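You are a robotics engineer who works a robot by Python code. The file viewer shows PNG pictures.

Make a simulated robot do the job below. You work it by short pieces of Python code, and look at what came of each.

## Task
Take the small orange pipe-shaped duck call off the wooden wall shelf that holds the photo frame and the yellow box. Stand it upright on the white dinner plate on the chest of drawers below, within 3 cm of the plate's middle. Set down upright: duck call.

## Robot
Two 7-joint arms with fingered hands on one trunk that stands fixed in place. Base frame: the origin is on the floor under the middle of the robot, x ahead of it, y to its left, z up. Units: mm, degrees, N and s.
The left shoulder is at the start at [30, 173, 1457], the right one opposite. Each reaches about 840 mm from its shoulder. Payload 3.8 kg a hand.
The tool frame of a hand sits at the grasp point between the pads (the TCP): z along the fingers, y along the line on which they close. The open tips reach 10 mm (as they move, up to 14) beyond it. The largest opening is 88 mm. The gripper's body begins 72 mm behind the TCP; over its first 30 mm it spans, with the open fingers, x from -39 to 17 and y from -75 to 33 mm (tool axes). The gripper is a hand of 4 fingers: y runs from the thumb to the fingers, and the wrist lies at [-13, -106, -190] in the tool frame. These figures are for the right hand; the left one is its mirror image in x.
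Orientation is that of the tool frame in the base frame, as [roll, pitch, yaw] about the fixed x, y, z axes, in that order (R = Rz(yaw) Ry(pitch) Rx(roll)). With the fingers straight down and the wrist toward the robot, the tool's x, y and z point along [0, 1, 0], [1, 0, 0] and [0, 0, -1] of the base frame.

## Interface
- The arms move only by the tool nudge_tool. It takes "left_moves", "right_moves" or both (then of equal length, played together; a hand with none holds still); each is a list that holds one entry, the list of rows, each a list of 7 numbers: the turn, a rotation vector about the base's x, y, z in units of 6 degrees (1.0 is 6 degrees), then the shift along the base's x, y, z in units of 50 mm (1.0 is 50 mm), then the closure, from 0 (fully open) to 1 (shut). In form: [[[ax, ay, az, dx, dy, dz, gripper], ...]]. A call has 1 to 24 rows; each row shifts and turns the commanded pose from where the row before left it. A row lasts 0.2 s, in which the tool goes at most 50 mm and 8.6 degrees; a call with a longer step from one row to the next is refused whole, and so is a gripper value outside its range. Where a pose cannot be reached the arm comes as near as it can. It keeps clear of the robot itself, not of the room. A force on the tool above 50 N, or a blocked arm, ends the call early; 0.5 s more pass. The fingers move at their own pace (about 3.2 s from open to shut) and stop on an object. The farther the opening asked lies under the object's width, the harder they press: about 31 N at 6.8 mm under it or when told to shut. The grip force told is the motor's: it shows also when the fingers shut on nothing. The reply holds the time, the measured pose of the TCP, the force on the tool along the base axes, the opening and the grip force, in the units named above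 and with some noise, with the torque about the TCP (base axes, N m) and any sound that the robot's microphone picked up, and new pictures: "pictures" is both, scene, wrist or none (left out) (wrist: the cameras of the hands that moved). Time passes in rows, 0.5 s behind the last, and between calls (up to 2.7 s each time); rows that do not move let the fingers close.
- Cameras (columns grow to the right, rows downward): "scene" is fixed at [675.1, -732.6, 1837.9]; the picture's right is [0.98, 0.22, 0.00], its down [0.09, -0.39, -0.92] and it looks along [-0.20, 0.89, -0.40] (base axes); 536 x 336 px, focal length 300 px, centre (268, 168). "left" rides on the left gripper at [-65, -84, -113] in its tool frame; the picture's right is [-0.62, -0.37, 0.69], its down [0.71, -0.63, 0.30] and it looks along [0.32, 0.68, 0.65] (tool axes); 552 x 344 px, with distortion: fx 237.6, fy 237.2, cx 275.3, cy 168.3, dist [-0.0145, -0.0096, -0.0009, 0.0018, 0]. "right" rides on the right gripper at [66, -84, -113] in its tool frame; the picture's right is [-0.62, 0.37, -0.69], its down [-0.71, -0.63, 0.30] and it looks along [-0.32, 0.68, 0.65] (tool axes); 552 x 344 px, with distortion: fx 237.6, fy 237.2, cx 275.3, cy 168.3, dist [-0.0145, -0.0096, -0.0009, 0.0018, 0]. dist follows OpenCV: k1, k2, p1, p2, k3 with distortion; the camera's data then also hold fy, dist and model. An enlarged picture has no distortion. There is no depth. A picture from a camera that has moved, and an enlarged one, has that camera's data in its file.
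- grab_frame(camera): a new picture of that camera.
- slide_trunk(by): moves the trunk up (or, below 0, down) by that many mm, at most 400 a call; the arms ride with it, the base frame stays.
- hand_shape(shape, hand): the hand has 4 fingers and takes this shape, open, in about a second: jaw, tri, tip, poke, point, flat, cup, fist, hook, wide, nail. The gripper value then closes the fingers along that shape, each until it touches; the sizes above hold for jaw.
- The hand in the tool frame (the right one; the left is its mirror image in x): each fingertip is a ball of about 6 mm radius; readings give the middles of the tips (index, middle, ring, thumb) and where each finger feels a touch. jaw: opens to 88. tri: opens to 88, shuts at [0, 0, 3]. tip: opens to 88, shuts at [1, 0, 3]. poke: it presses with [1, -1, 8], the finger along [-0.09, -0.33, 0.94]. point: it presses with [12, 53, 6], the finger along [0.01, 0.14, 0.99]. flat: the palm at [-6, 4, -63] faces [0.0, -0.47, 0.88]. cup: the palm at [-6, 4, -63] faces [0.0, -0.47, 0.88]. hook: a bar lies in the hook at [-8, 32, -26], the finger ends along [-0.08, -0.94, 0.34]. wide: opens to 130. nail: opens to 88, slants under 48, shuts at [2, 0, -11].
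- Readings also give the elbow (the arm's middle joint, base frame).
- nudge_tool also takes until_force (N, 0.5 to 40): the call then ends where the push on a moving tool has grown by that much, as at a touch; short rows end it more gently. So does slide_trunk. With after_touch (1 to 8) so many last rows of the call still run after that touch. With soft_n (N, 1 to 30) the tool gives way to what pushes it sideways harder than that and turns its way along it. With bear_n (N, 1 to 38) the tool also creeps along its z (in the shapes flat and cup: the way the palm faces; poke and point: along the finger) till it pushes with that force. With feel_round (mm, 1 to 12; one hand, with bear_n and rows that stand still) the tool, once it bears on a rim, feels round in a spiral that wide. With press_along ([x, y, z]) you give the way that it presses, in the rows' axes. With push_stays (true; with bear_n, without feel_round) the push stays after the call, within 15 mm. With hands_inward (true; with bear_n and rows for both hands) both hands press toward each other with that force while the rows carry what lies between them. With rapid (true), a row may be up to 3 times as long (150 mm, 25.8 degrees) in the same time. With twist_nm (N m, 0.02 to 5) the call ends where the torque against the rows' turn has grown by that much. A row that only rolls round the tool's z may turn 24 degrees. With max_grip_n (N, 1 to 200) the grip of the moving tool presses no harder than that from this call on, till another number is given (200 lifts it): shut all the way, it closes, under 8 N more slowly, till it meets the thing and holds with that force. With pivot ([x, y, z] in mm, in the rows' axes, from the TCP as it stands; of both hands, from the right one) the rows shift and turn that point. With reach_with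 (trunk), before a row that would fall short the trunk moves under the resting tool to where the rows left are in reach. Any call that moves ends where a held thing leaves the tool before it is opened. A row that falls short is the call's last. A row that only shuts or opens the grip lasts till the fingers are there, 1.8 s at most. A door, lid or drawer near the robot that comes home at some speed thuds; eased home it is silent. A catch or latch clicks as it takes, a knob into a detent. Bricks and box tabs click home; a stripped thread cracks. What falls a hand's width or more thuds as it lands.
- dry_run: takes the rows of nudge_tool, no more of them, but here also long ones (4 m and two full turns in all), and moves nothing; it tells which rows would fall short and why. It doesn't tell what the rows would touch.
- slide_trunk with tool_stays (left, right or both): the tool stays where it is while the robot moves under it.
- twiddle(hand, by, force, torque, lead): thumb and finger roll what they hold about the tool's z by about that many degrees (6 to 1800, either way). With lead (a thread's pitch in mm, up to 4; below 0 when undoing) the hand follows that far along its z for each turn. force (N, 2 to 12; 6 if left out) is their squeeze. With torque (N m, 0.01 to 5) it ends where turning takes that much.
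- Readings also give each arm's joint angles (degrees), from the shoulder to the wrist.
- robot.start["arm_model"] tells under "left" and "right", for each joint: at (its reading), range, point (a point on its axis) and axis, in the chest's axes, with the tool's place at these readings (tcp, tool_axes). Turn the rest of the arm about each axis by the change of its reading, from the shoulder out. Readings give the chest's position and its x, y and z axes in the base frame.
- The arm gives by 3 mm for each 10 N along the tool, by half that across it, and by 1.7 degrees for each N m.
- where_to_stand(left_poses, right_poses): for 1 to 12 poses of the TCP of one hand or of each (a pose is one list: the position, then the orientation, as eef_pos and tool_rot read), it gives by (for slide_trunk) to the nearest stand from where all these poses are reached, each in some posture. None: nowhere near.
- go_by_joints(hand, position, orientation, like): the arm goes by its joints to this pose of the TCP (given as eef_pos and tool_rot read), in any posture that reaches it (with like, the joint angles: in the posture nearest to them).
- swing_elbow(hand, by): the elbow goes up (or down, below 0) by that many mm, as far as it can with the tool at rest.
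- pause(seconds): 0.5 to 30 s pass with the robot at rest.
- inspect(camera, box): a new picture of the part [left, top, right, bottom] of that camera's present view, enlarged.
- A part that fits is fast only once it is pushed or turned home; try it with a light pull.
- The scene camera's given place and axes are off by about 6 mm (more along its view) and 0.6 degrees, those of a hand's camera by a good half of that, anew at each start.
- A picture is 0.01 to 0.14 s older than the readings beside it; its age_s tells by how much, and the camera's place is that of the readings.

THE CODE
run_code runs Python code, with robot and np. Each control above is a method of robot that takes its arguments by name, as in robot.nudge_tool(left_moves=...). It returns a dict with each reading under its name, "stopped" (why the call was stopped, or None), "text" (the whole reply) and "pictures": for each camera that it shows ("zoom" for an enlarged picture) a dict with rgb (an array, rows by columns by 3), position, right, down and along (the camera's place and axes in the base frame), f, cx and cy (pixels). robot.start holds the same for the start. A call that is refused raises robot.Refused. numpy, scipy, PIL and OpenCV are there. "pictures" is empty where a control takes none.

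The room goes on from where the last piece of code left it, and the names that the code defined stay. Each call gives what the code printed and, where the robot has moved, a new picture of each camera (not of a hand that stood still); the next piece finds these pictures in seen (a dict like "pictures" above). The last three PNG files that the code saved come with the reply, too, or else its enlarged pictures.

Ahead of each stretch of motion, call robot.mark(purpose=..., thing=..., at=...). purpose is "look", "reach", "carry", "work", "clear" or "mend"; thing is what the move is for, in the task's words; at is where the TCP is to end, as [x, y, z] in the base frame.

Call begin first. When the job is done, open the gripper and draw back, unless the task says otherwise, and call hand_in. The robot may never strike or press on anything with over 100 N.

Request:
begin()

```text
The code runs in /workdir/runs/start0.
time: 0.0
left_eef_pos: [192.1, 226.6, 1694.6]
left_tool_rot: [-180.0, 0.0, 89.9]
left_wrist_force: [0.9, 0.7, 0.1]
left_moment: [-0.02, 0.02, -0.04]
left_grip_width: 87.8
left_gripper_force: 0.1
left_shape: jaw
left_fingertips: [[-4.4, 48.7, 2.9], [9.1, 49.9, 2.7], [22.9, 50.0, -0.5], [-0.1, -50.5, 0.9]]
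left_joint angles: [13.8, -43.7, 16.8, 104.4, -6.0, 80.4, -5.2]
left_elbow: [-159.0, 210.5, 1716.5]
right_eef_pos: [591.1, -172.7, 1198.5]
right_tool_rot: [180.0, 0.1, 90.0]
right_wrist_force: [-0.9, 0.3, 0.6]
right_moment: [0.01, -0.04, 0.01]
right_grip_width: 87.6
right_gripper_force: 0.0
right_shape: jaw
right_fingertips: [[5.4, 48.2, 1.2], [-8.3, 50.1, 3.1], [-23.4, 49.6, -0.1], [0.2, -49.7, 1.3]]
right_joint angles: [-17.7, 55.7, -30.8, 98.1, -32.4, -8.4, 34.5]
right_elbow: [306.5, -159.3, 1629.4]
trunk travel left (down, up): [-464.0, 126.0]
chest position: [0.1, -0.1, 1456.9]
chest axes: [[1.0, 0.0, -0.0002], [0.0, 1.0, 0.0], [0.0002, 0.0, 1.0]]
at 0 s; pictures: scene, right, left
```

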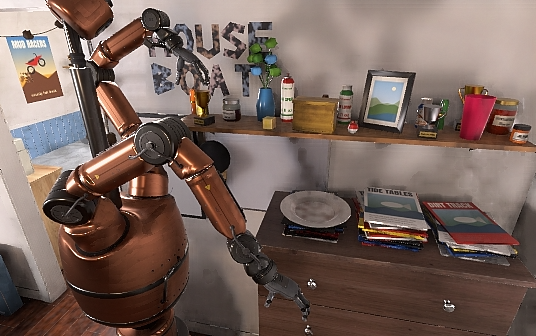

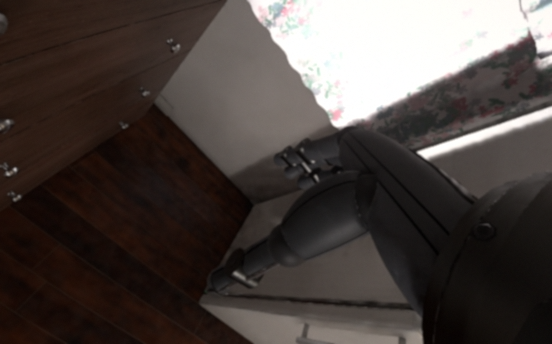

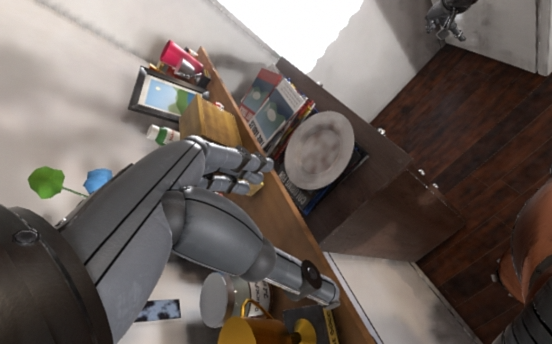

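```python
print(robot.start.keys())
print(robot.start['arm_model'])
for k,v in robot.start['pictures'].items():
    print(k,{a:b for a,b in v.items() if a!='rgb'})
from PIL import Image
def save(p,n): Image.fromarray(np.asarray(p['rgb']).astype('uint8')).save(n)
zs=[]
for i,b in enumerate([[170,60,300,145],[280,65,420,150],[406,70,536,155]]):
    r=robot.inspect(camera='scene',box=b); z=r['pictures']['zoom']; zs.append(z); save(z,f'z{i}.png'); print(z['rgb'].shape,{a:b for a,b in z.items() if a!='rgb'})
```

```text
dict_keys(['stopped', 'text', 'time', 'left_eef_pos', 'left_tool_rot', 'left_wrist_force', 'left_moment', 'left_grip_width', 'left_gripper_force', 'left_shape', 'left_fingertips', 'left_joint angles', 'left_elbow', 'right_eef_pos', 'right_tool_rot', 'right_wrist_force', 'right_moment', 'right_grip_width', 'right_gripper_force', 'right_shape', 'right_fingertips', 'right_joint angles', 'right_elbow', 'trunk travel left (down, up)', 'chest position', 'chest axes', 'pictures', 'arm_model'])
{'left': {'at': [13.75, -43.71, 16.83, 104.37, -6.02, 80.42, -5.25], 'range': [[-129.0, 129.0], [-84.0, 118.0], [-147.0, 147.0], [2.0, 147.0], [-164.0, 164.0], [-115.0, 115.0], [-172.0, 172.0]], 'point': [[29.8, 119.2, -148.3], [29.7, 173.4, 0.3], [-35.2, 182.5, 71.4], [-160.4, 207.7, 260.8], [-92.7, 220.6, 335.5], [86.2, 238.8, 428.3], [128.4, 238.8, 372.4]], 'axis': [[-0.0002, 0.3429, 0.9394], [-0.2377, 0.9124, -0.3331], [0.6713, -0.0935, -0.7353], [-0.0242, 0.9887, -0.1479], [-0.8843, -0.0902, -0.4582], [-0.0729, 0.9958, -0.0552], [-0.602, 0.0002, 0.7985]], 'slides': [False, False, False, False, False, False, False], 'tcp': [192.2, 226.2, 238.5], 'tool_axes': [[0.0001, 1.0, -0.0001], [1.0, -0.0001, 0.0002], [0.0002, -0.0001, -1.0]]}, 'right': {'at': [-17.67, 55.74, -30.84,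 98.09, -32.43, -8.4, 34.51], 'range': [[-129.0, 129.0], [-84.0, 118.0], [-147.0, 147.0], [2.0, 147.0], [-164.0, 164.0], [-115.0, 115.0], [-172.0, 172.0]], 'point': [[29.8, -119.3, -148.3], [29.7, -173.5, 0.3], [105.9, -169.4, 59.7], [305.5, -162.5, 170.7], [383.8, -169.3, 106.3], [484.8, -186.1, -68.2], [527.0, -186.1, -124.1]], 'axis': [[0.0002, 0.3429, -0.9394], [-0.3036, 0.8951, 0.3267], [0.7874, 0.0425, 0.615], [0.0145, 0.9961, -0.0874], [0.4994, -0.0829, -0.8624], [-0.4523, 0.824, -0.3412], [0.602, -0.0002, -0.7985]], 'slides': [False, False, False, False, False, False, False], 'tcp': [590.8, -173.5, -258.0], 'tool_axes': [[0.0001, 1.0, -0.0001], [1.0, -0.0001, 0.0002], [0.0002, -0.0001, -1.0]]}}
scene {'position': array([ 675.1, -732.6, 1837.9]), 'right': array([0.9758, 0.2185, 0.    ]), 'down': array([ 0.0879, -0.3923, -0.9156]), 'along': array([-0.2001,  0.8935, -0.4021]), 'f': 299.7, 'cx': 268.0, 'cy': 168.0, 'age_s': 0.04}
right {'position': array([ 506.5, -107.9, 1310.9]), 'right': array([ 0.3684, -0.6203,  0.6924]), 'down': array([-0.6302, -0.7142, -0.3045]), 'along': array([ 0.6835, -0.3242, -0.654 ]), 'f': 237.6, 'cx': 275.3, 'cy': 168.3, 'fy': 237.2, 'dist': array([-0.0145, -0.0096, -0.0009,  0.0018,  0.    ]), 'model': 'radial', 'age_s': 0.024}
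left {'position': array([ 111.2,  162. , 1808.3]), 'right': array([-0.3692, -0.6206, -0.6918]), 'down': array([-0.6298,  0.7144, -0.3048]), 'along': array([ 0.6834,  0.3232, -0.6546]), 'f': 237.6, 'cx': 275.3, 'cy': 168.3, 'fy': 237.2, 'dist': array([-0.0145, -0.0096, -0.0009,  0.0018,  0.    ]), 'model': 'radial', 'age_s': 0.026}
(336, 536, 3) {'position': array([ 675.1, -732.6, 1837.9]), 'right': array([0.9758, 0.2185, 0.    ]), 'down': array([ 0.0879, -0.3923, -0.9156]), 'along': array([-0.2001,  0.8935, -0.4021]), 'f': 1184.5, 'cx': 398.4, 'cy': 426.9, 'age_s': 0.04}
(336, 536, 3) {'position': array([ 675.1, -732.6, 1837.9]), 'right': array([0.9758, 0.2185, 0.    ]), 'down': array([ 0.0879, -0.3923, -0.9156]), 'along': array([-0.2001,  0.8935, -0.4021]), 'f': 1147.3, 'cx': -45.9, 'cy': 399.6, 'age_s': 0.04}
(336, 536, 3) {'position': array([ 675.1, -732.6, 1837.9]), 'right': array([0.9758, 0.2185, 0.    ]), 'down': array([ 0.0879, -0.3923, -0.9156]), 'along': array([-0.2001,  0.8935, -0.4021]), 'f': 1184.5, 'cx': -523.4, 'cy': 387.4, 'age_s': 0.04}
at 0 s; pictures: z0.png, z1.png, z2.png
```

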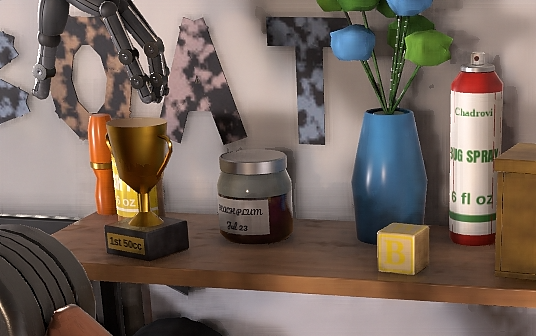

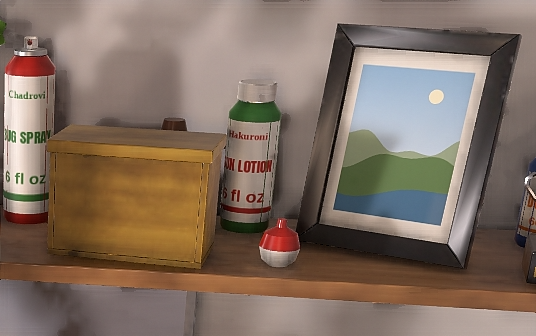

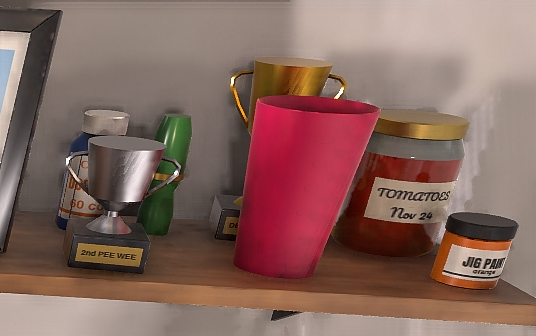

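```python
Z={}
def zoom(cam,b,n):
    r=robot.inspect(camera=cam,box=b); z=r['pictures']['zoom']; Z[n]=z
    im=Image.fromarray(np.asarray(z['rgb']).astype('uint8')); im=im.resize((im.width*2,im.height*2),Image.LANCZOS); im.save(n+'.png'); print(n,z['rgb'].shape,{a:b for a,b in z.items() if a!='rgb'}); return z
zoom('scene',[165,80,245,130],'a')
zoom('scene',[300,80,364,120],'b')
zoom('left',[160,220,360,344],'c')
```

```text
a (336, 536, 3) {'position': array([ 675.1, -732.6, 1837.9]), 'right': array([0.9758, 0.2185, 0.    ]), 'down': array([ 0.0879, -0.3923, -0.9156]), 'along': array([-0.2001,  0.8935, -0.4021]), 'f': 2007.7, 'cx': 690.1, 'cy': 590.1, 'age_s': 0.04}
b (336, 536, 3) {'position': array([ 675.1, -732.6, 1837.9]), 'right': array([0.9758, 0.2185, 0.    ]), 'down': array([ 0.0879, -0.3923, -0.9156]), 'along': array([-0.2001,  0.8935, -0.4021]), 'f': 2509.6, 'cx': -268.0, 'cy': 737.5, 'age_s': 0.04}
c (347, 552, 3) {'position': array([ 111.2,  162. , 1808.3]), 'right': array([-0.3692, -0.6206, -0.6918]), 'down': array([-0.6298,  0.7144, -0.3048]), 'along': array([ 0.6834,  0.3232, -0.6546]), 'f': 642.8, 'cx': 319.9, 'cy': -140.4, 'age_s': 0.026}
at 0 s; pictures: a.png, b.png, c.png
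```

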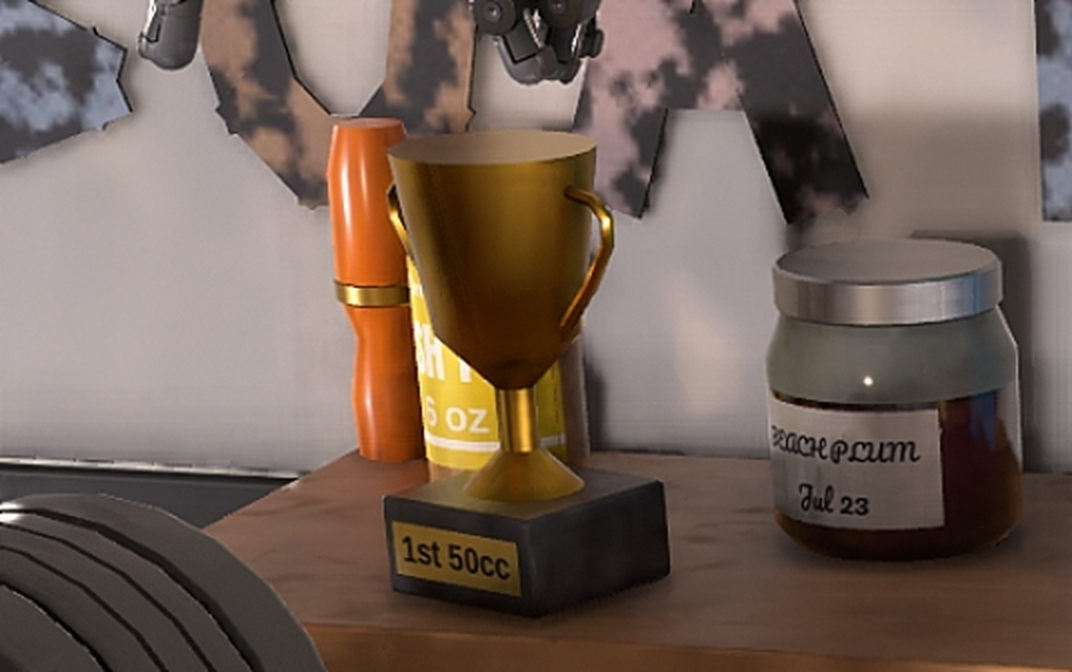

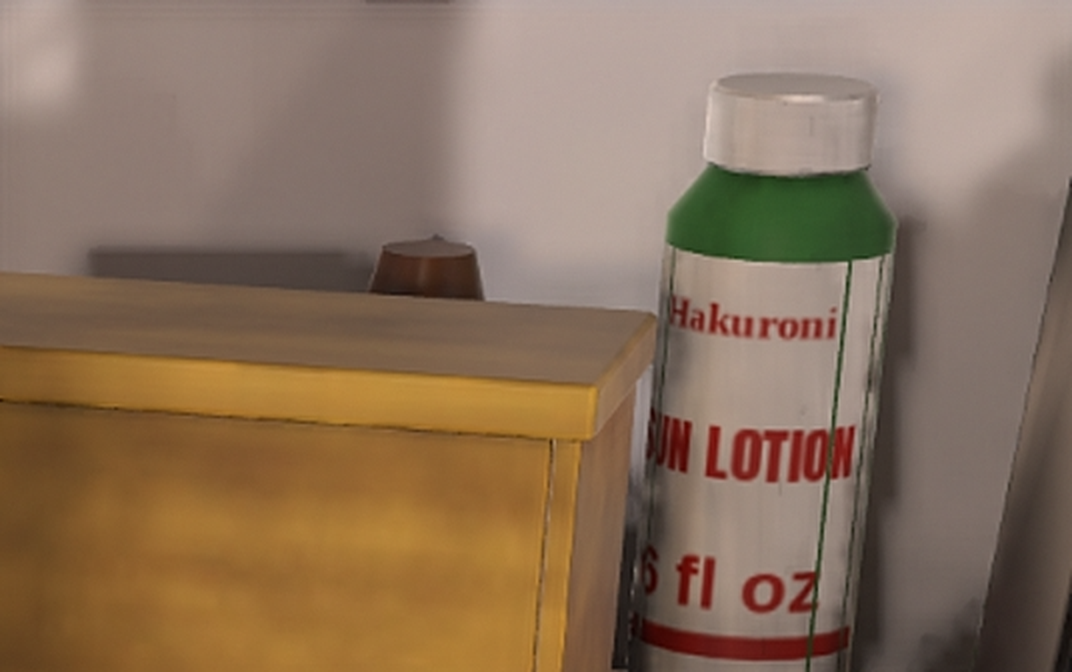

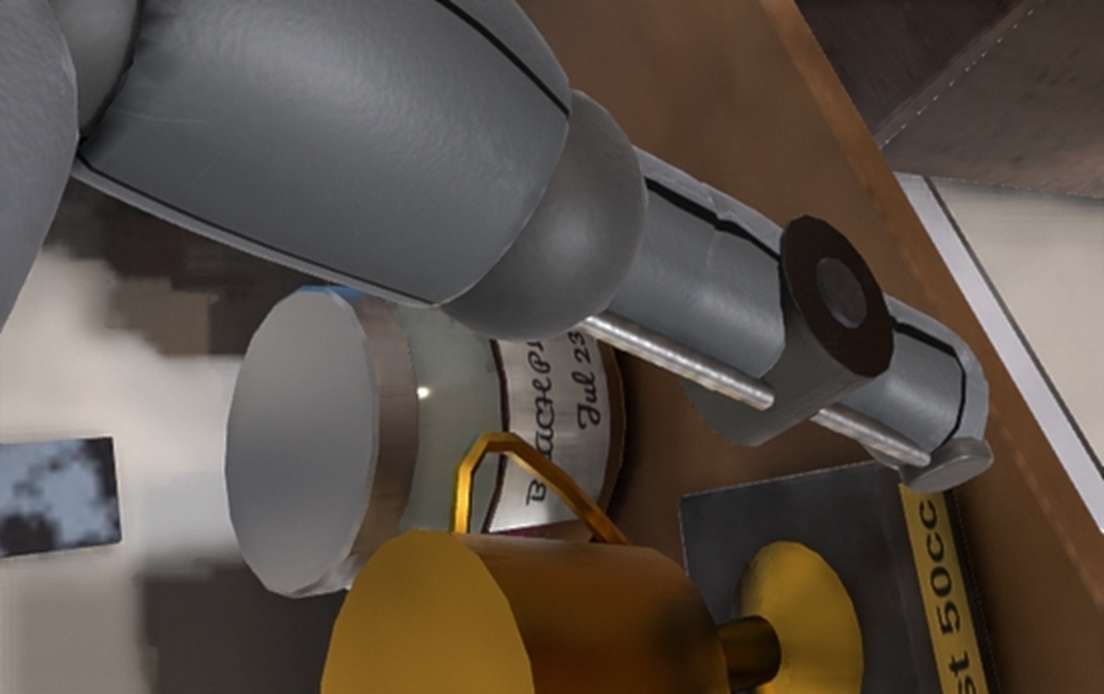

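```python
zoom('left',[230,90,400,200],'d')
zoom('left',[110,30,290,150],'e')
zoom('scene',[260,175,380,250],'f')
```

```text
d (347, 552, 3) {'position': array([ 111.2,  162. , 1808.3]), 'right': array([-0.3692, -0.6206, -0.6918]), 'down': array([-0.6298,  0.7144, -0.3048]), 'along': array([ 0.6834,  0.3232, -0.6546]), 'f': 744.4, 'cx': 151.1, 'cy': 246.4, 'age_s': 0.026}
e (347, 552, 3) {'position': array([ 111.2,  162. , 1808.3]), 'right': array([-0.3692, -0.6206, -0.6918]), 'down': array([-0.6298,  0.7144, -0.3048]), 'along': array([ 0.6834,  0.3232, -0.6546]), 'f': 669.3, 'cx': 493.6, 'cy': 398.0, 'age_s': 0.026}
f (336, 536, 3) {'position': array([ 675.1, -732.6, 1837.9]), 'right': array([0.9758, 0.2185, 0.    ]), 'down': array([ 0.0879, -0.3923, -0.9156]), 'along': array([-0.2001,  0.8935, -0.4021]), 'f': 1338.5, 'cx': 35.7, 'cy': -30.8, 'age_s': 0.04}
at 0 s; pictures: d.png, e.png, f.png
```

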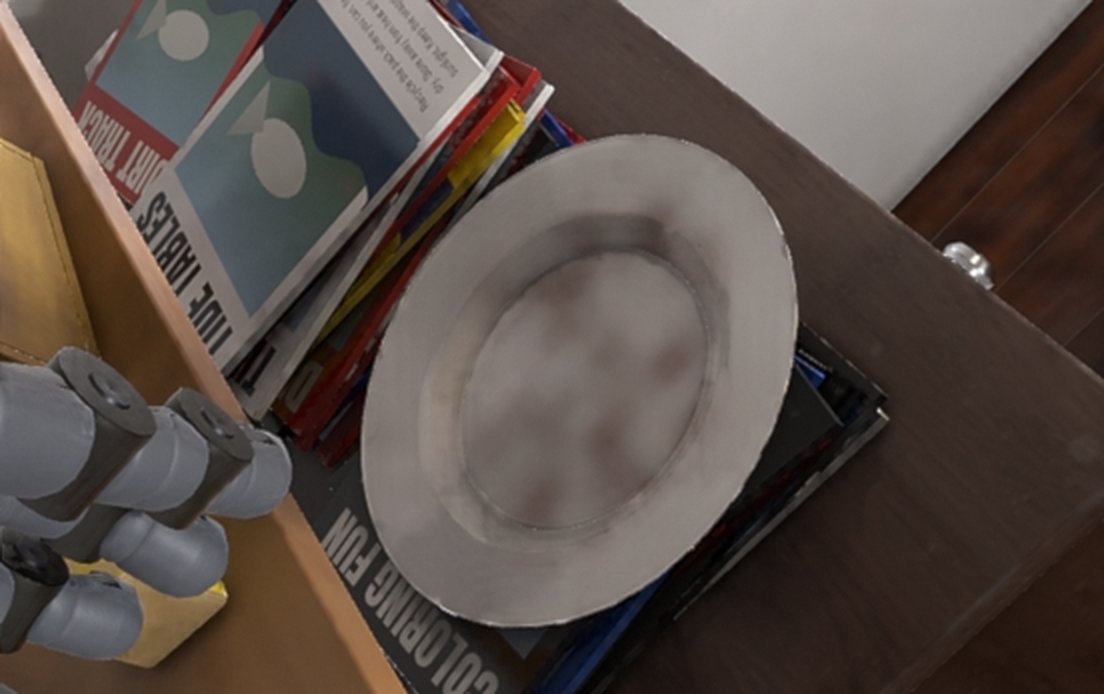

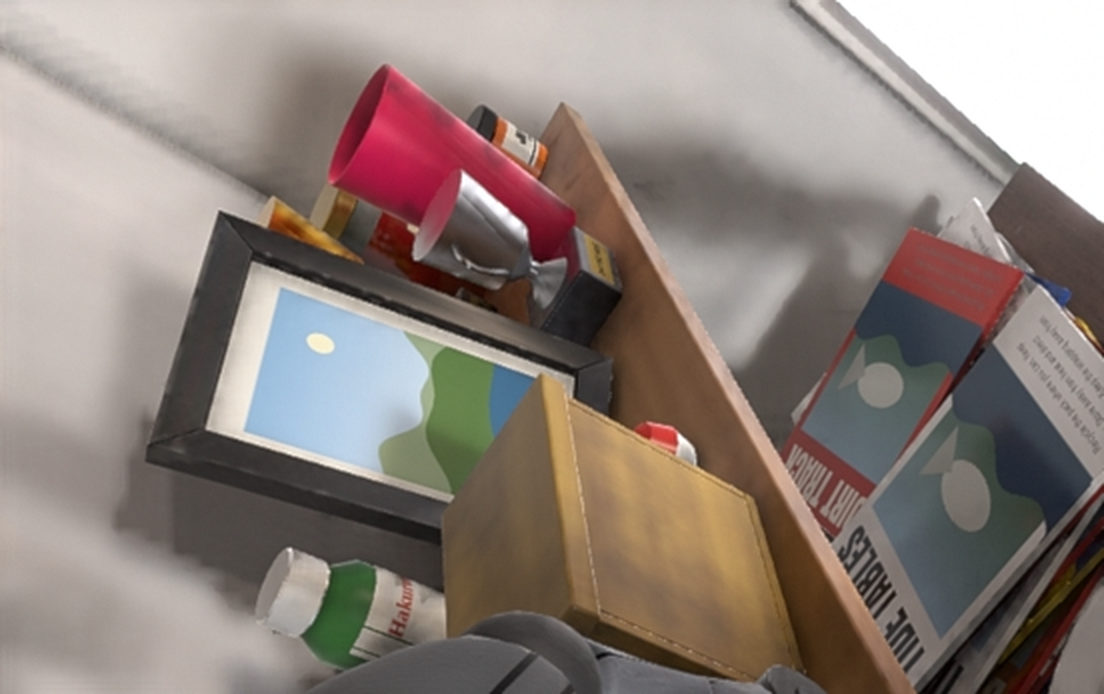

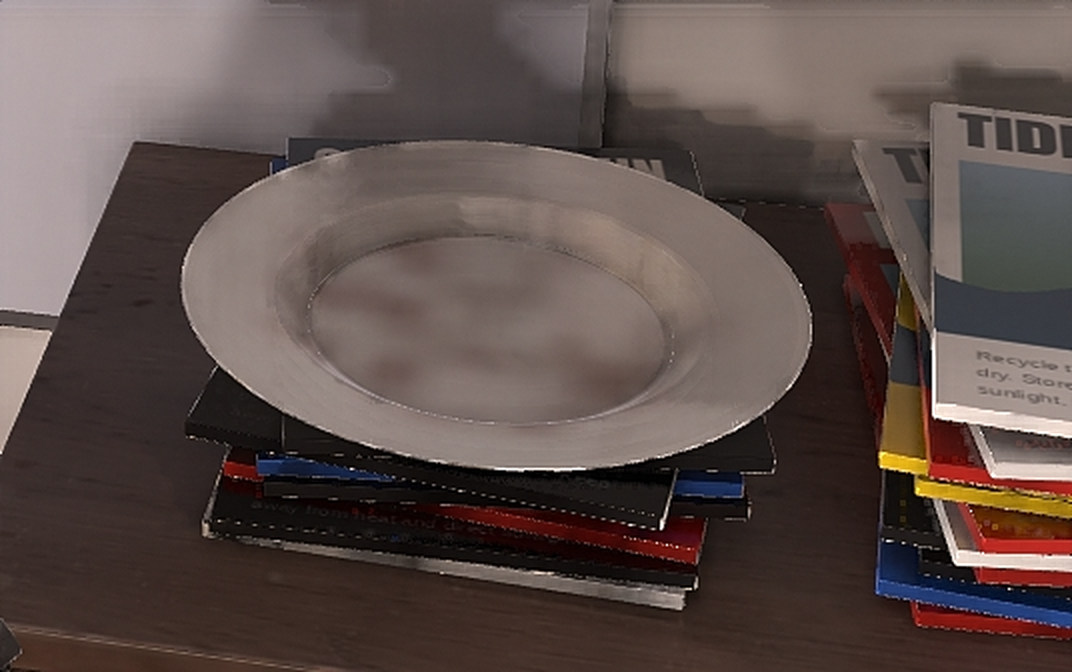

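```python
from scipy.optimize import least_squares
from scipy.spatial.transform import Rotation as Rot
np.set_printoptions(precision=1,suppress=True)
for i,z in enumerate(zs): Z[f'z{i}']=z
def ray(p,u,v,s=2):
    if isinstance(p,str): p=Z[p]
    u=u/s; v=v/s
    d=np.array(p['along'])+np.array(p['right'])*(u-p['cx'])/p['f']+np.array(p['down'])*(v-p['cy'])/p['f']
    return np.array(p['position'],float), d/np.linalg.norm(d)
def tri(*rs):
    A=sum(np.eye(3)-np.outer(d,d) for o,d in rs); b=sum((np.eye(3)-np.outer(d,d))@o for o,d in rs)
    X=np.linalg.solve(A,b); return X,[round(float(np.linalg.norm(np.cross(X-o,d))),1) for o,d in rs]
def onz(r,z): o,d=r; return o+d*(z-o[2])/d[2]
def ony(r,y): o,d=r; return o+d*(y-o[1])/d[1]
def proj(p,X,s=2):
    if isinstance(p,str): p=Z[p]
    q=np.asarray(X,float)-p['position']; w=q@p['along']
    return np.stack([p['cx']+p['f']*(q@p['right'])/w,p['cy']+p['f']*(q@p['down'])/w],-1)*s
print('sun',tri(ray('z1',436,97,1),ray('e',320,343)))
print('frame TR',tri(ray('z1',521,34,1),ray('e',219,211)))
print('frame TL',tri(ray('z1',338,24,1),ray('e',146,459)))
print('box top FR',tri(ray('b',596,386),ray('e',543,374)))
print('box top FL',tri(ray('z1',48,140,1),ray('e',574,609)))
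print('box bot FR',tri(ray('z1',200,268,1),ray('e',752,497)))
print('trophy base top FR',tri(ray('a',529,528),ray('c',890,461)))
print('trophy base top BR',tri(ray('a',664,482),ray('c',681,496)))
print('jar lid',tri(ray('a',887,262),ray('c',302,442)))
def fitcirc(obs,x0):
    def res(x):
        out=[]
        for n,pts in obs:
            for u,v in pts:
                P=onz(ray(n,u,v),x[2]); out.append(np.hypot(P[0]-x[0],P[1]-x[1])-x[3])
        return out
    r=least_squares(res,x0); return r.x,np.abs(r.fun).max()
print('rim',fitcirc([('f',[(181,285),(460,141),(812,325),(540,470),(300,418),(700,200),(270,177),(740,428)]),('d',[(640,134),(797,300),(362,440),(520,627),(700,541),(440,238),(760,193),(410,585)])],[600,200,1100,130]))
print('well',fitcirc([('f',[(308,315),(480,236),(673,340),(510,423),(600,265),(370,385)]),('d',[(620,250),(709,340),(462,430),(545,528),(650,470),(520,297)])],[600,200,1100,70]))
print('trophy top',fitcirc([('a',[(388,153),(597,143),(490,131),(490,164)]),('c',[(415,531),(500,600),(530,690),(323,680),(350,580)])],[200,330,1600,30]))
```

```text
sun (array([ 875.6,  438.5, 1663.6]), [1.5, 1.5])
frame TR (array([ 935. ,  420.5, 1722.9]), [2.1, 2.1])
frame TL (array([ 784.5,  496.5, 1720.8]), [2.2, 2.2])
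box top FR (array([ 675.6,  333. , 1625.3]), [1.7, 1.7])
box top FL (array([ 522.3,  354.8, 1624.7]), [1.3, 1.3])
box bot FR (array([ 673.6,  334.7, 1515.2]), [1.0, 1.0])
trophy base top FR (array([ 181. ,  333.4, 1540.6]), [1.2, 1.2])
trophy base top BR (array([ 201.4,  389.3, 1542.4]), [0.3, 0.3])
jar lid (array([ 252.1,  454.6, 1597.5]), [1.4, 1.4])
rim (array([ 632.5,  287.4, 1230. ,  135.1]), np.float64(3.067607954960806))
well (array([ 631.7,  287.2, 1212.5,   76.7]), np.float64(4.336447859868741))
trophy top (array([ 162.9,  374. , 1643.2,   29.7]), np.float64(1.0331975708290635))
at 0 s; pictures: none, as the robot has not moved
```

```python
zs_=1514
print('front edge scene',[onz(ray(*a),zs_) for a in [('a',310,622),('a',1070,663),('z1',5,265,1),('z1',530,291,1),('z2',5,277,1),('z2',530,309,1)]])
print('front edge left',[onz(ray(*a),zs_) for a in [('c',765,0),('c',1085,540),('e',562,103),('e',890,690)]])
print('left edge',[onz(ray(*a),zs_) for a in [('a',205,530),('a',355,450)]])
print('back edge',[onz(ray(*a),zs_) for a in [('a',600,453),('a',770,460),('a',1060,472)]])
print('trophy base',[onz(ray(*a),zs_) for a in [('a',392,591),('a',532,617),('a',670,573)]])
print('call base front',onz(ray('a',392,462),zs_),'L',onz(ray('a',360,452),zs_))
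print('can base L',onz(ray('a',428,478),zs_))
for y in (470,490,510):
    print(y,'top',ony(ray('a',368,122),y),'band',ony(ray('a',372,290),y),'topL',ony(ray('a',333,123),y),'topR',ony(ray('a',403,123),y),'wide L',ony(ray('a',327,180),y))
zoom('scene',[180,84,224,122],'g')
zoom('scene',[110,0,250,130],'h')
```

```text
front edge scene [array([ 118.3,  316.1, 1514. ]), array([ 348.2,  324.2, 1514. ]), array([ 491.4,  310.7, 1514. ]), array([ 964. ,  335.6, 1514. ]), array([ 907.2,  318.1, 1514. ]), array([1302.9,  323.8, 1514. ])]
front edge left [array([ 301.5,  318.3, 1514. ]), array([ 152.7,  314.6, 1514. ]), array([1308.1,  321.8, 1514. ]), array([ 496.7,  320.1, 1514. ])]
left edge [array([  37.2,  407. , 1514. ]), array([  35.5,  517.2, 1514. ])]
back edge [array([ 119.1,  531.4, 1514. ]), array([ 179.3,  534.6, 1514. ]), array([ 280.1,  539.9, 1514. ])]
trophy base [array([ 126.9,  352.9, 1514. ]), array([ 179.7,  335.4, 1514. ]), array([ 200.9,  390.5, 1514. ])]
call base front [  55.4  504.  1514. ] L [  38.5  514.9 1514. ]
can base L [  77.   485.8 1514. ]
470 top [  75.9  470.  1632.6] band [  71.5  470.  1579.2] topL [  63.8  470.  1631.8] topR [  87.9  470.  1632.7] wide L [  59.7  470.  1613.8]
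490 top [  66.   490.  1629.1] band [  61.4  490.  1574.9] topL [  53.6  490.  1628.4] topR [  78.2  490.  1629.3] wide L [  49.4  490.  1610.1]
510 top [  56.   510.  1625.7] band [  51.4  510.  1570.6] topL [  43.5  510.  1625. ] topR [  68.4  510.  1625.8] wide L [  39.2  510.  1606.3]
g (336, 536, 3) {'position': array([ 675.1, -732.6, 1837.9]), 'right': array([1. , 0.2, 0. ]), 'down': array([ 0.1, -0.4, -0.9]), 'along': array([-0.2,  0.9, -0.4]), 'f': 2649.6, 'cx': 851.6, 'cy': 742.7, 'age_s': 0.04}
h (336, 536, 3) {'position': array([ 675.1, -732.6, 1837.9]), 'right': array([1. , 0.2, 0. ]), 'down': array([ 0.1, -0.4, -0.9]), 'along': array([-0.2,  0.9, -0.4]), 'f': 774.5, 'cx': 495.4, 'cy': 434.2, 'age_s': 0.04}
at 0 s; pictures: g.png, h.png
```

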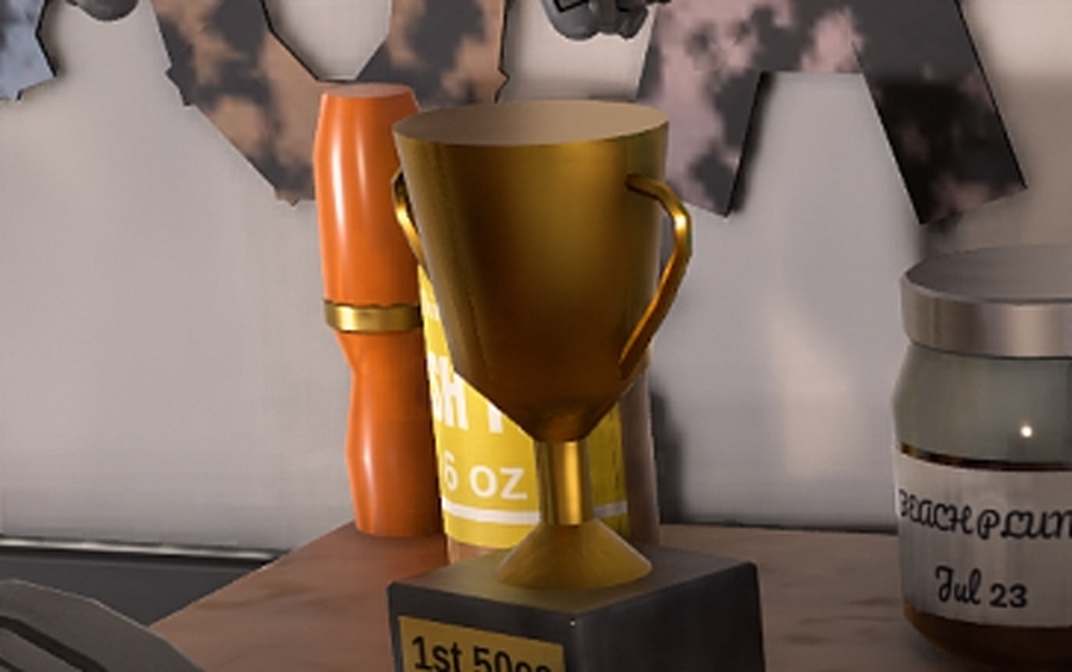

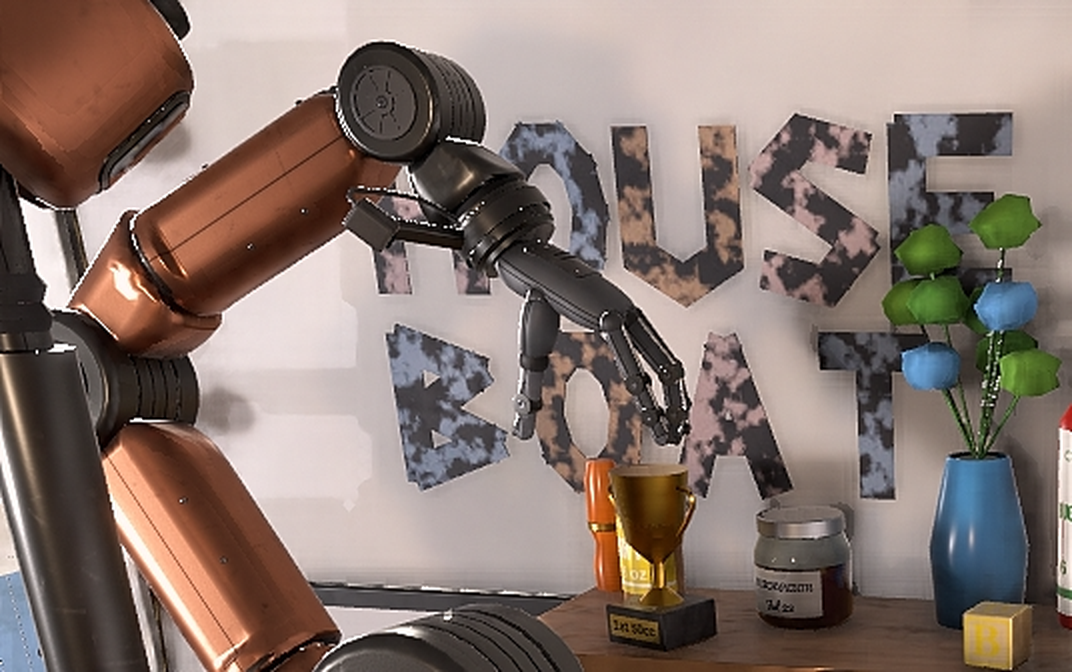

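```python
def Rm(rpy): return Rot.from_euler('xyz',rpy,degrees=True)
R0=Rm([180,0,90])
def Rt(tilt,yaw=0,lean=0): return Rot.from_euler('z',yaw,degrees=True)*Rot.from_euler('y',lean,degrees=True)*Rot.from_euler('x',tilt,degrees=True)*R0
def rpy(R): return [float(a) for a in R.as_euler('xyz',degrees=True)]
def rows_from(poses):
    out=[]
    for (p0,Ra,_),(p1,Rb,g) in zip(poses[:-1],poses[1:]):
        out.append([*map(float,(Rb*Ra.inv()).as_rotvec(degrees=True)/6),*map(float,(np.array(p1)-p0)/50),float(g)])
    return out
def seg(p0,Ra,g0,p1,Rb,g1,n,ease=True):
    p0=np.array(p0,float);p1=np.array(p1,float); rv=(Rb*Ra.inv()).as_rotvec(); o=[]
    for i in range(n+1):
        t=i/n; s=(0.5*t+0.5*(3*t*t-2*t**3)) if ease else t
        o.append((p0+(p1-p0)*s,Rot.from_rotvec(rv*s)*Ra,g0+(g1-g0)*t))
    return o
st=robot.start
p=np.array(st['left_eef_pos']);R=Rm(st['left_tool_rot'])
for tilt in (35,45,60):
    Rg=Rt(tilt); g=np.array([53,516,1608.]); pre=g-100*Rg.as_matrix()[:,2]
    rows=rows_from(seg(p,R,0,pre,Rg,0,12)+seg(pre,Rg,0,g,Rg,0,4)[1:])
    r=robot.dry_run(left_moves=[rows]); print(tilt,pre,r)
    print(robot.where_to_stand(left_poses=[[*map(float,g),*rpy(Rg)],[632,287,1305,*rpy(Rg)]])['text'])
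zoom('scene',[0,0,200,200],'i')
zoom('scene',[150,110,330,260],'j')
```

```text
35 [  53.   458.6 1689.9] {'stopped': None, 'text': 'every row is in reach\nleft fingertips at the last pose, as now bent (base frame): [[102.0, 513.0, 1604.0], [103.0, 525.0, 1611.0], [103.0, 535.0, 1622.0], [3.0, 516.0, 1608.0]]', 'every row is in reach': '', 'left fingertips at the last pose, as now bent (base frame)': [[102.0, 513.0, 1604.0], [103.0, 525.0, 1611.0], [103.0, 535.0, 1622.0], [3.0, 516.0, 1608.0]], 'pictures': {}}
by: 0.0
45 [  53.   445.3 1678.7] {'stopped': None, 'text': 'every row is in reach\nleft fingertips at the last pose, as now bent (base frame): [[102.0, 514.0, 1603.0], [103.0, 525.0, 1613.0], [103.0, 532.0, 1625.0], [3.0, 517.0, 1608.0]]', 'every row is in reach': '', 'left fingertips at the last pose, as now bent (base frame)': [[102.0, 514.0, 1603.0], [103.0, 525.0, 1613.0], [103.0, 532.0, 1625.0], [3.0, 517.0, 1608.0]], 'pictures': {}}
by: 0.0
60 [  53.   429.4 1658. ] {'stopped': None, 'text': 'every row is in reach\nleft fingertips at the last pose, as now bent (base frame): [[102.0, 515.0, 1603.0], [103.0, 523.0, 1615.0], [103.0, 527.0, 1628.0], [3.0, 516.0, 1608.0]]', 'every row is in reach': '', 'left fingertips at the last pose, as now bent (base frame)': [[102.0, 515.0, 1603.0], [103.0, 523.0, 1615.0], [103.0, 527.0, 1628.0], [3.0, 516.0, 1608.0]], 'pictures': {}}
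by: 0.0
i (336, 536, 3) {'position': array([ 675.1, -732.6, 1837.9]), 'right': array([1. , 0.2, 0. ]), 'down': array([ 0.1, -0.4, -0.9]), 'along': array([-0.2,  0.9, -0.4]), 'f': 503.4, 'cx': 450.2, 'cy': 282.2, 'age_s': 0.04}
j (336, 536, 3) {'position': array([ 675.1, -732.6, 1837.9]), 'right': array([1. , 0.2, 0. ]), 'down': array([ 0.1, -0.4, -0.9]), 'along': array([-0.2,  0.9, -0.4]), 'f': 671.2, 'cx': 330.7, 'cy': 129.9, 'age_s': 0.04}
at 0 s; pictures: scene, i.png, j.png
```

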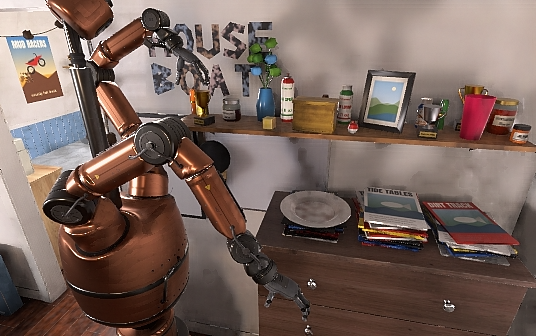

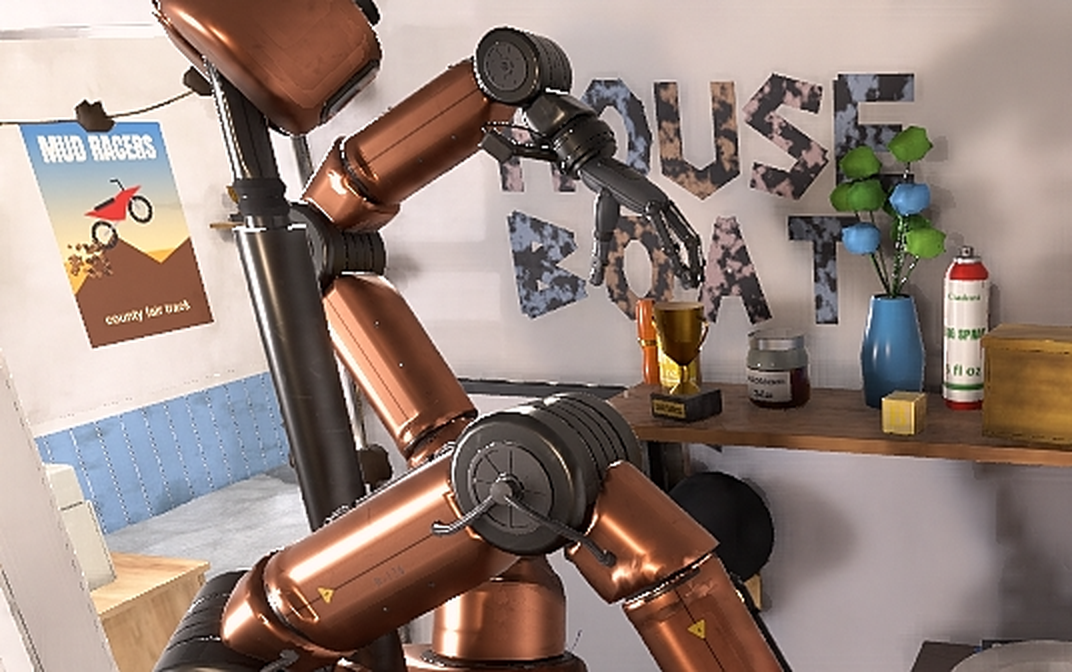

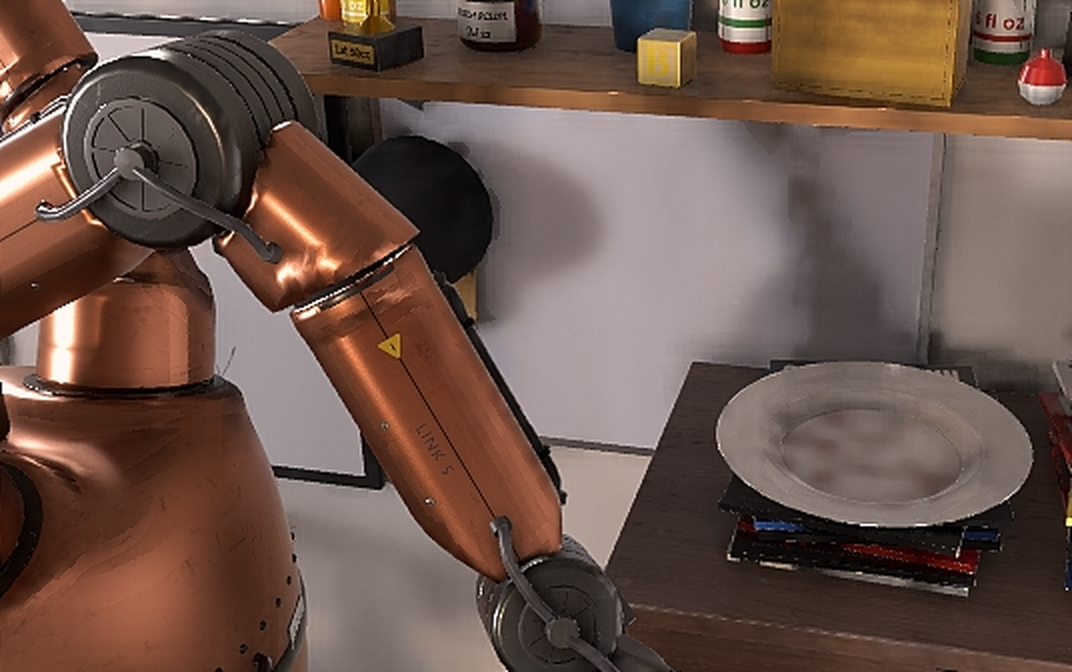

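```python
AM=robot.start['arm_model']['left']
def fk(q,chest=(0,0,1457)):
    T=np.eye(4); pts=[]
    for i in range(7):
        a=np.array(AM['axis'][i]);a/=np.linalg.norm(a);pt=np.array(AM['point'][i]); pts.append(T[:3,:3]@pt+T[:3,3]+chest)
        M=np.eye(4);M[:3,:3]=Rot.from_rotvec(a*np.radians(q[i]-AM['at'][i])).as_matrix();M[:3,3]=pt-M[:3,:3]@pt;T=T@M
    return T[:3,:3]@AM['tcp']+T[:3,3]+chest,Rot.from_matrix(T[:3,:3]@np.array(AM['tool_axes']).T),np.array(pts)
def show(r):
    print('\n'.join(l for l in r['text'].split('\n') if not l.startswith('right_') and not l.startswith('chest axes')))
Rg=Rt(50); pre=np.array([50,425,1686.])
P=seg(p,R,0,pre,Rg,0,11)
P=[(a+np.array([0,0,12*np.sin(np.pi*i/11)]),b,c) for i,(a,b,c) in enumerate(P)]
rows=rows_from(P)
print(robot.dry_run(left_moves=[rows])['text'])
robot.mark(purpose='reach',thing='orange duck call',at=[float(a) for a in pre])
r=robot.nudge_tool(left_moves=[rows]); show(r)
```

```text
every row is in reach
left fingertips at the last pose, as now bent (base frame): [[100.0, 423.0, 1681.0], [101.0, 433.0, 1691.0], [101.0, 440.0, 1704.0], [1.0, 425.0, 1686.0]]
time: 2.7
left_eef_pos: [50.0, 425.1, 1687.8]
left_tool_rot: [-179.9, -49.9, 89.7]
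left_wrist_force: [-1.2, 0.5, 0.0]
left_moment: [0.03, 0.01, -0.01]
left_grip_width: 87.8
left_gripper_force: 0.1
left_shape: jaw
left_fingertips: [[-4.4, 48.7, 2.9], [9.1, 49.9, 2.7], [22.9, 50.0, -0.5], [-0.1, -50.5, 0.9]]
left_joint angles: [4.2, -67.8, 1.9, 115.9, -47.0, 73.5, -41.6]
left_elbow: [-255.8, 204.6, 1609.6]
left joints allow a turn about the tool's z of: [140.0, -70.0]
trunk travel left (down, up): [-464.0, 126.0]
chest position: [-0.1, 0.1, 1456.9]
at 3 s; pictures: scene, left
```

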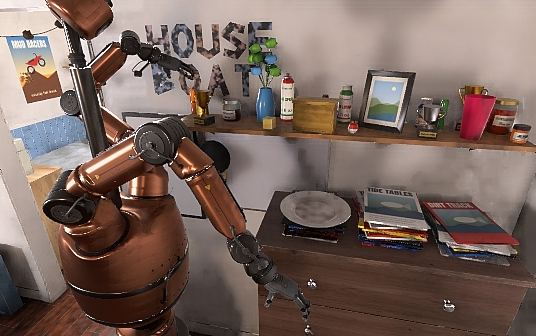

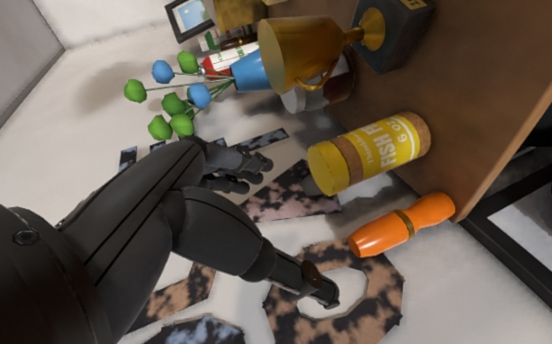

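```python
Z['L1']=seen['left']
zoom('left',[330,175,480,275],'k')
zoom('left',[290,100,450,205],'l')
zoom('scene',[120,30,240,125],'m')
```

```text
k (347, 552, 3) {'position': array([ -33.8,  296.8, 1709.5]), 'right': array([-0.4,  0.1, -0.9]), 'down': array([-0.6,  0.7,  0.4]), 'along': array([ 0.7,  0.7, -0.2]), 'f': 802.2, 'cx': -168.7, 'cy': -22.7, 'age_s': 0.039}
l (347, 552, 3) {'position': array([ -33.8,  296.8, 1709.5]), 'right': array([-0.4,  0.1, -0.9]), 'down': array([-0.6,  0.7,  0.4]), 'along': array([ 0.7,  0.7, -0.2]), 'f': 775.4, 'cx': -35.6, 'cy': 225.0, 'age_s': 0.039}
m (336, 536, 3) {'position': array([ 675.1, -732.6, 1837.9]), 'right': array([1. , 0.2, 0. ]), 'down': array([ 0.1, -0.4, -0.9]), 'along': array([-0.2,  0.9, -0.4]), 'f': 1059.8, 'cx': 579.2, 'cy': 488.1, 'age_s': 0.052}
at 3 s; pictures: k.png, l.png, m.png
```

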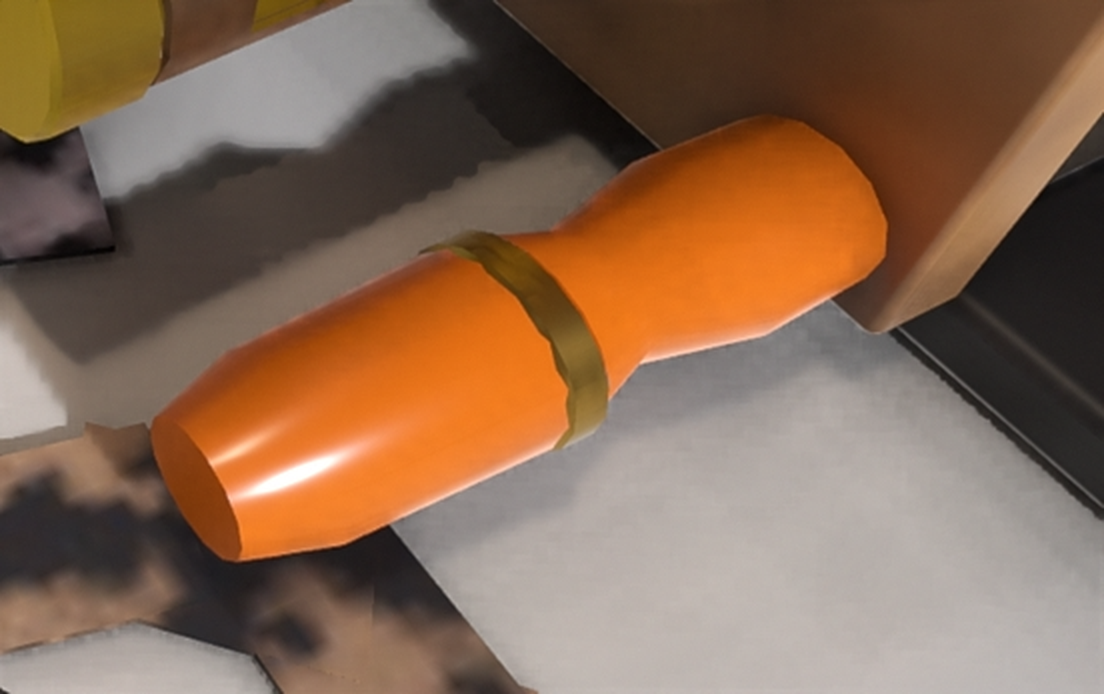

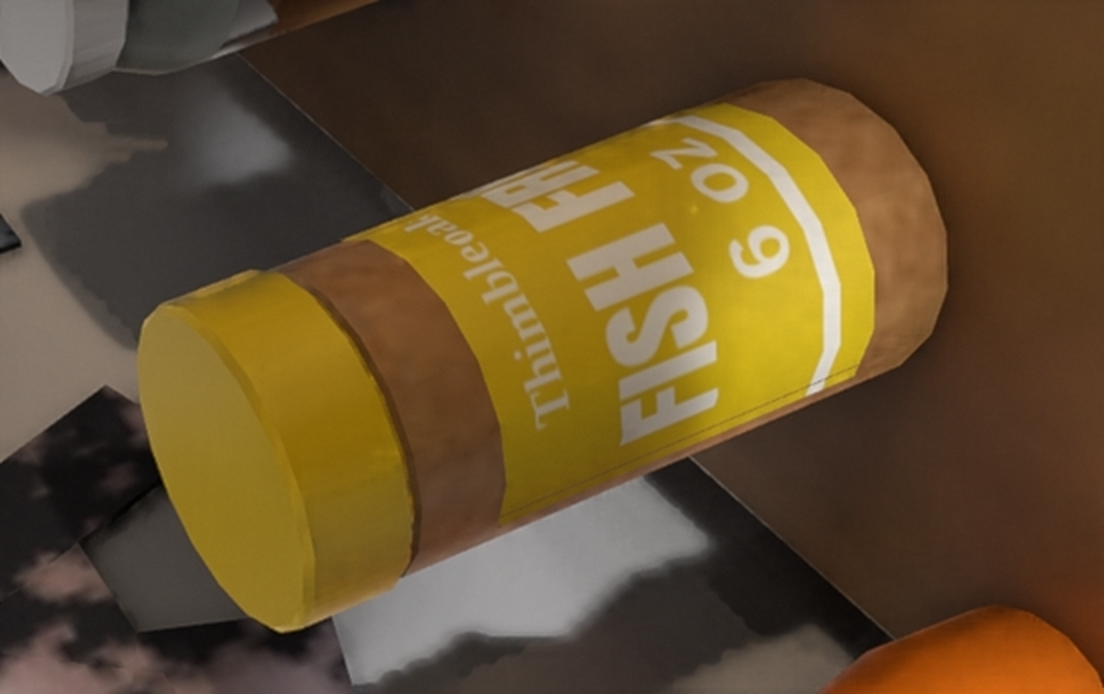

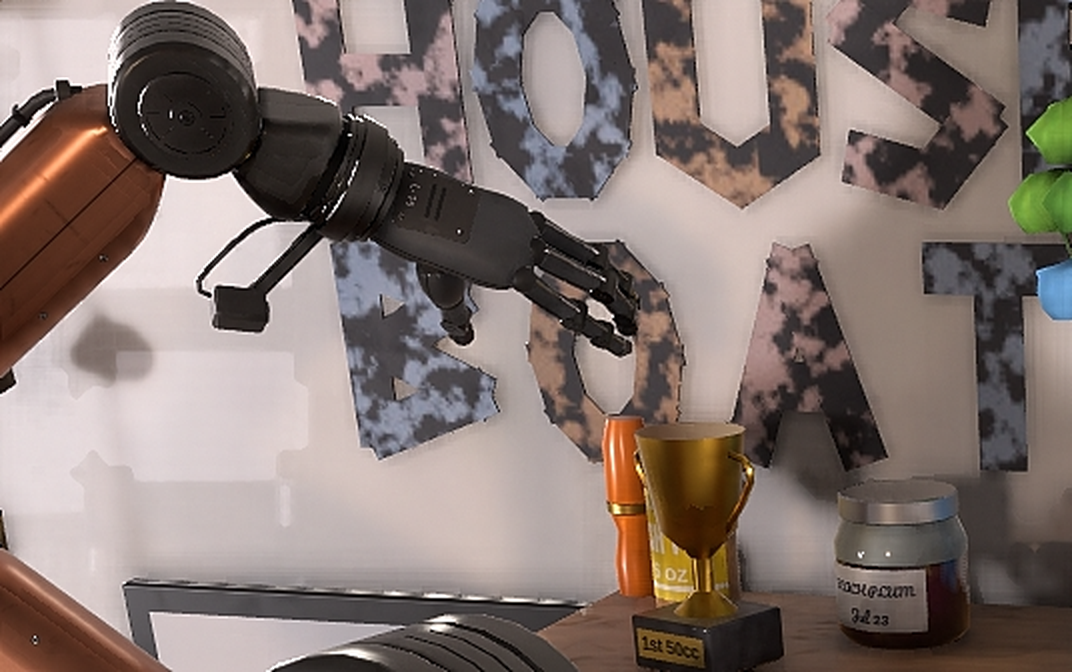

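```python
print('call top',tri(ray('g',367,90),ray('k',196,488)))
print('band',tri(ray('g',374,314),ray('k',518,338)))
print('call top circle',fitcirc([('g',[(321,92),(413,91),(367,83),(367,97)]),('k',[(156,417),(238,560),(210,465),(178,505),(238,525),(153,445)])],[55,510,1625,12]))
for zz in (1512,1514,1516):
    print(zz,'corner',onz(ray('k',872,331),zz),'back',onz(ray('k',500,3),zz),onz(ray('l',240,55),zz),'left',onz(ray('k',1100,20),zz))
def circ_at(n,pts,z):
    Q=np.array([onz(ray(n,*a),z)[:2] for a in pts]); r=least_squares(lambda x:np.hypot(*(Q-x[:2]).T)-x[2],[*Q.mean(0),15]); return r.x
print('call base',circ_at('k',[(765,115),(805,123),(845,153),(872,185),(887,225),(884,258)],1514))
print('can base',circ_at('l',[(805,79),(850,94),(895,130),(930,180),(947,235),(945,292),(930,335)],1514))
for zz in (1610,1615,1620,1625,1630): print(zz,'can top',circ_at('l',[(158,308),(139,350),(160,470),(215,575),(280,631),(305,580),(290,480),(235,365),(195,322)],zz),'call top',circ_at('k',[(156,417),(238,560),(210,465),(178,505),(238,525),(153,445)],zz))
```

```text
call top (array([  48.7,  525.2, 1623.9]), [1.0, 1.0])
band (array([  46.8,  521.9, 1568.9]), [1.8, 1.8])
call top circle (array([  50.4,  530.2, 1622.6,   11.5]), np.float64(4.110787608051009))
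1512 corner [  31.8  540.4 1512. ] back [ 111.8  541.1 1512. ] [ 306.6  541.9 1512. ] left [  32.5  467.9 1512. ]
1514 corner [  31.1  538.  1514. ] back [ 110.4  538.6 1514. ] [ 303.1  539.4 1514. ] left [  31.8  466.2 1514. ]
1516 corner [  30.5  535.5 1516. ] back [ 108.9  536.1 1516. ] [ 299.7  537.  1516. ] left [  31.1  464.5 1516. ]
call base [ 49.4 525.5  14. ]
can base [114.  475.4  26.2]
1610 can top [144.7 513.1  32.1] call top [ 63.7 566.1  12.6]
1615 can top [135.7 502.2  30.5] call top [ 58.8 552.6  12. ]
1620 can top [126.7 491.4  28.9] call top [ 53.9 539.   11.3]
1625 can top [117.8 480.5  27.3] call top [ 49.  525.5  10.7]
1630 can top [108.8 469.6  25.7] call top [ 44.1 512.   10.1]
at 3 s; pictures: none, as the robot has not moved
```

```python
zoom('scene',[156,48,212,84],'n')
zoom('left',[150,120,350,320],'o')
p1=np.array(r['left_eef_pos']);R1=Rm(r['left_tool_rot'])
tips=np.array(r['left_fingertips'])
print(proj('n',p1+R1.apply(tips))); print(proj('o',p1+R1.apply(tips)))
print(proj('h',p+R.apply(tips)))
im=Image.open('h.png').crop((470,220,730,470)).resize((1040,1000),Image.LANCZOS); im.save('h4.png')
```

```text
n (336, 536, 3) {'position': array([ 675.1, -732.6, 1837.9]), 'right': array([1. , 0.2, 0. ]), 'down': array([ 0.1, -0.4, -0.9]), 'along': array([-0.2,  0.9, -0.4]), 'f': 2796.8, 'cx': 1052.0, 'cy': 1120.0, 'age_s': 0.052}
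o (347, 552, 3) {'position': array([ -33.8,  296.8, 1709.5]), 'right': array([-0.4,  0.1, -0.9]), 'down': array([-0.6,  0.7,  0.4]), 'along': array([ 0.7,  0.7, -0.2]), 'f': 404.6, 'cx': 320.8, 'cy': 82.7, 'age_s': 0.039}
[[674.2 567.5]
 [692.1 512.9]
 [700.  449.1]
 [258.5 531.9]]
[[609.9 148.2]
 [572.7 186.1]
 [528.3 222.8]
 [814.4 584.3]]
[[657.  435.9]
 [667.3 432.7]
 [675.5 424.8]
 [519.3 427. ]]
at 3 s; pictures: n.png, o.png, h4.png
```

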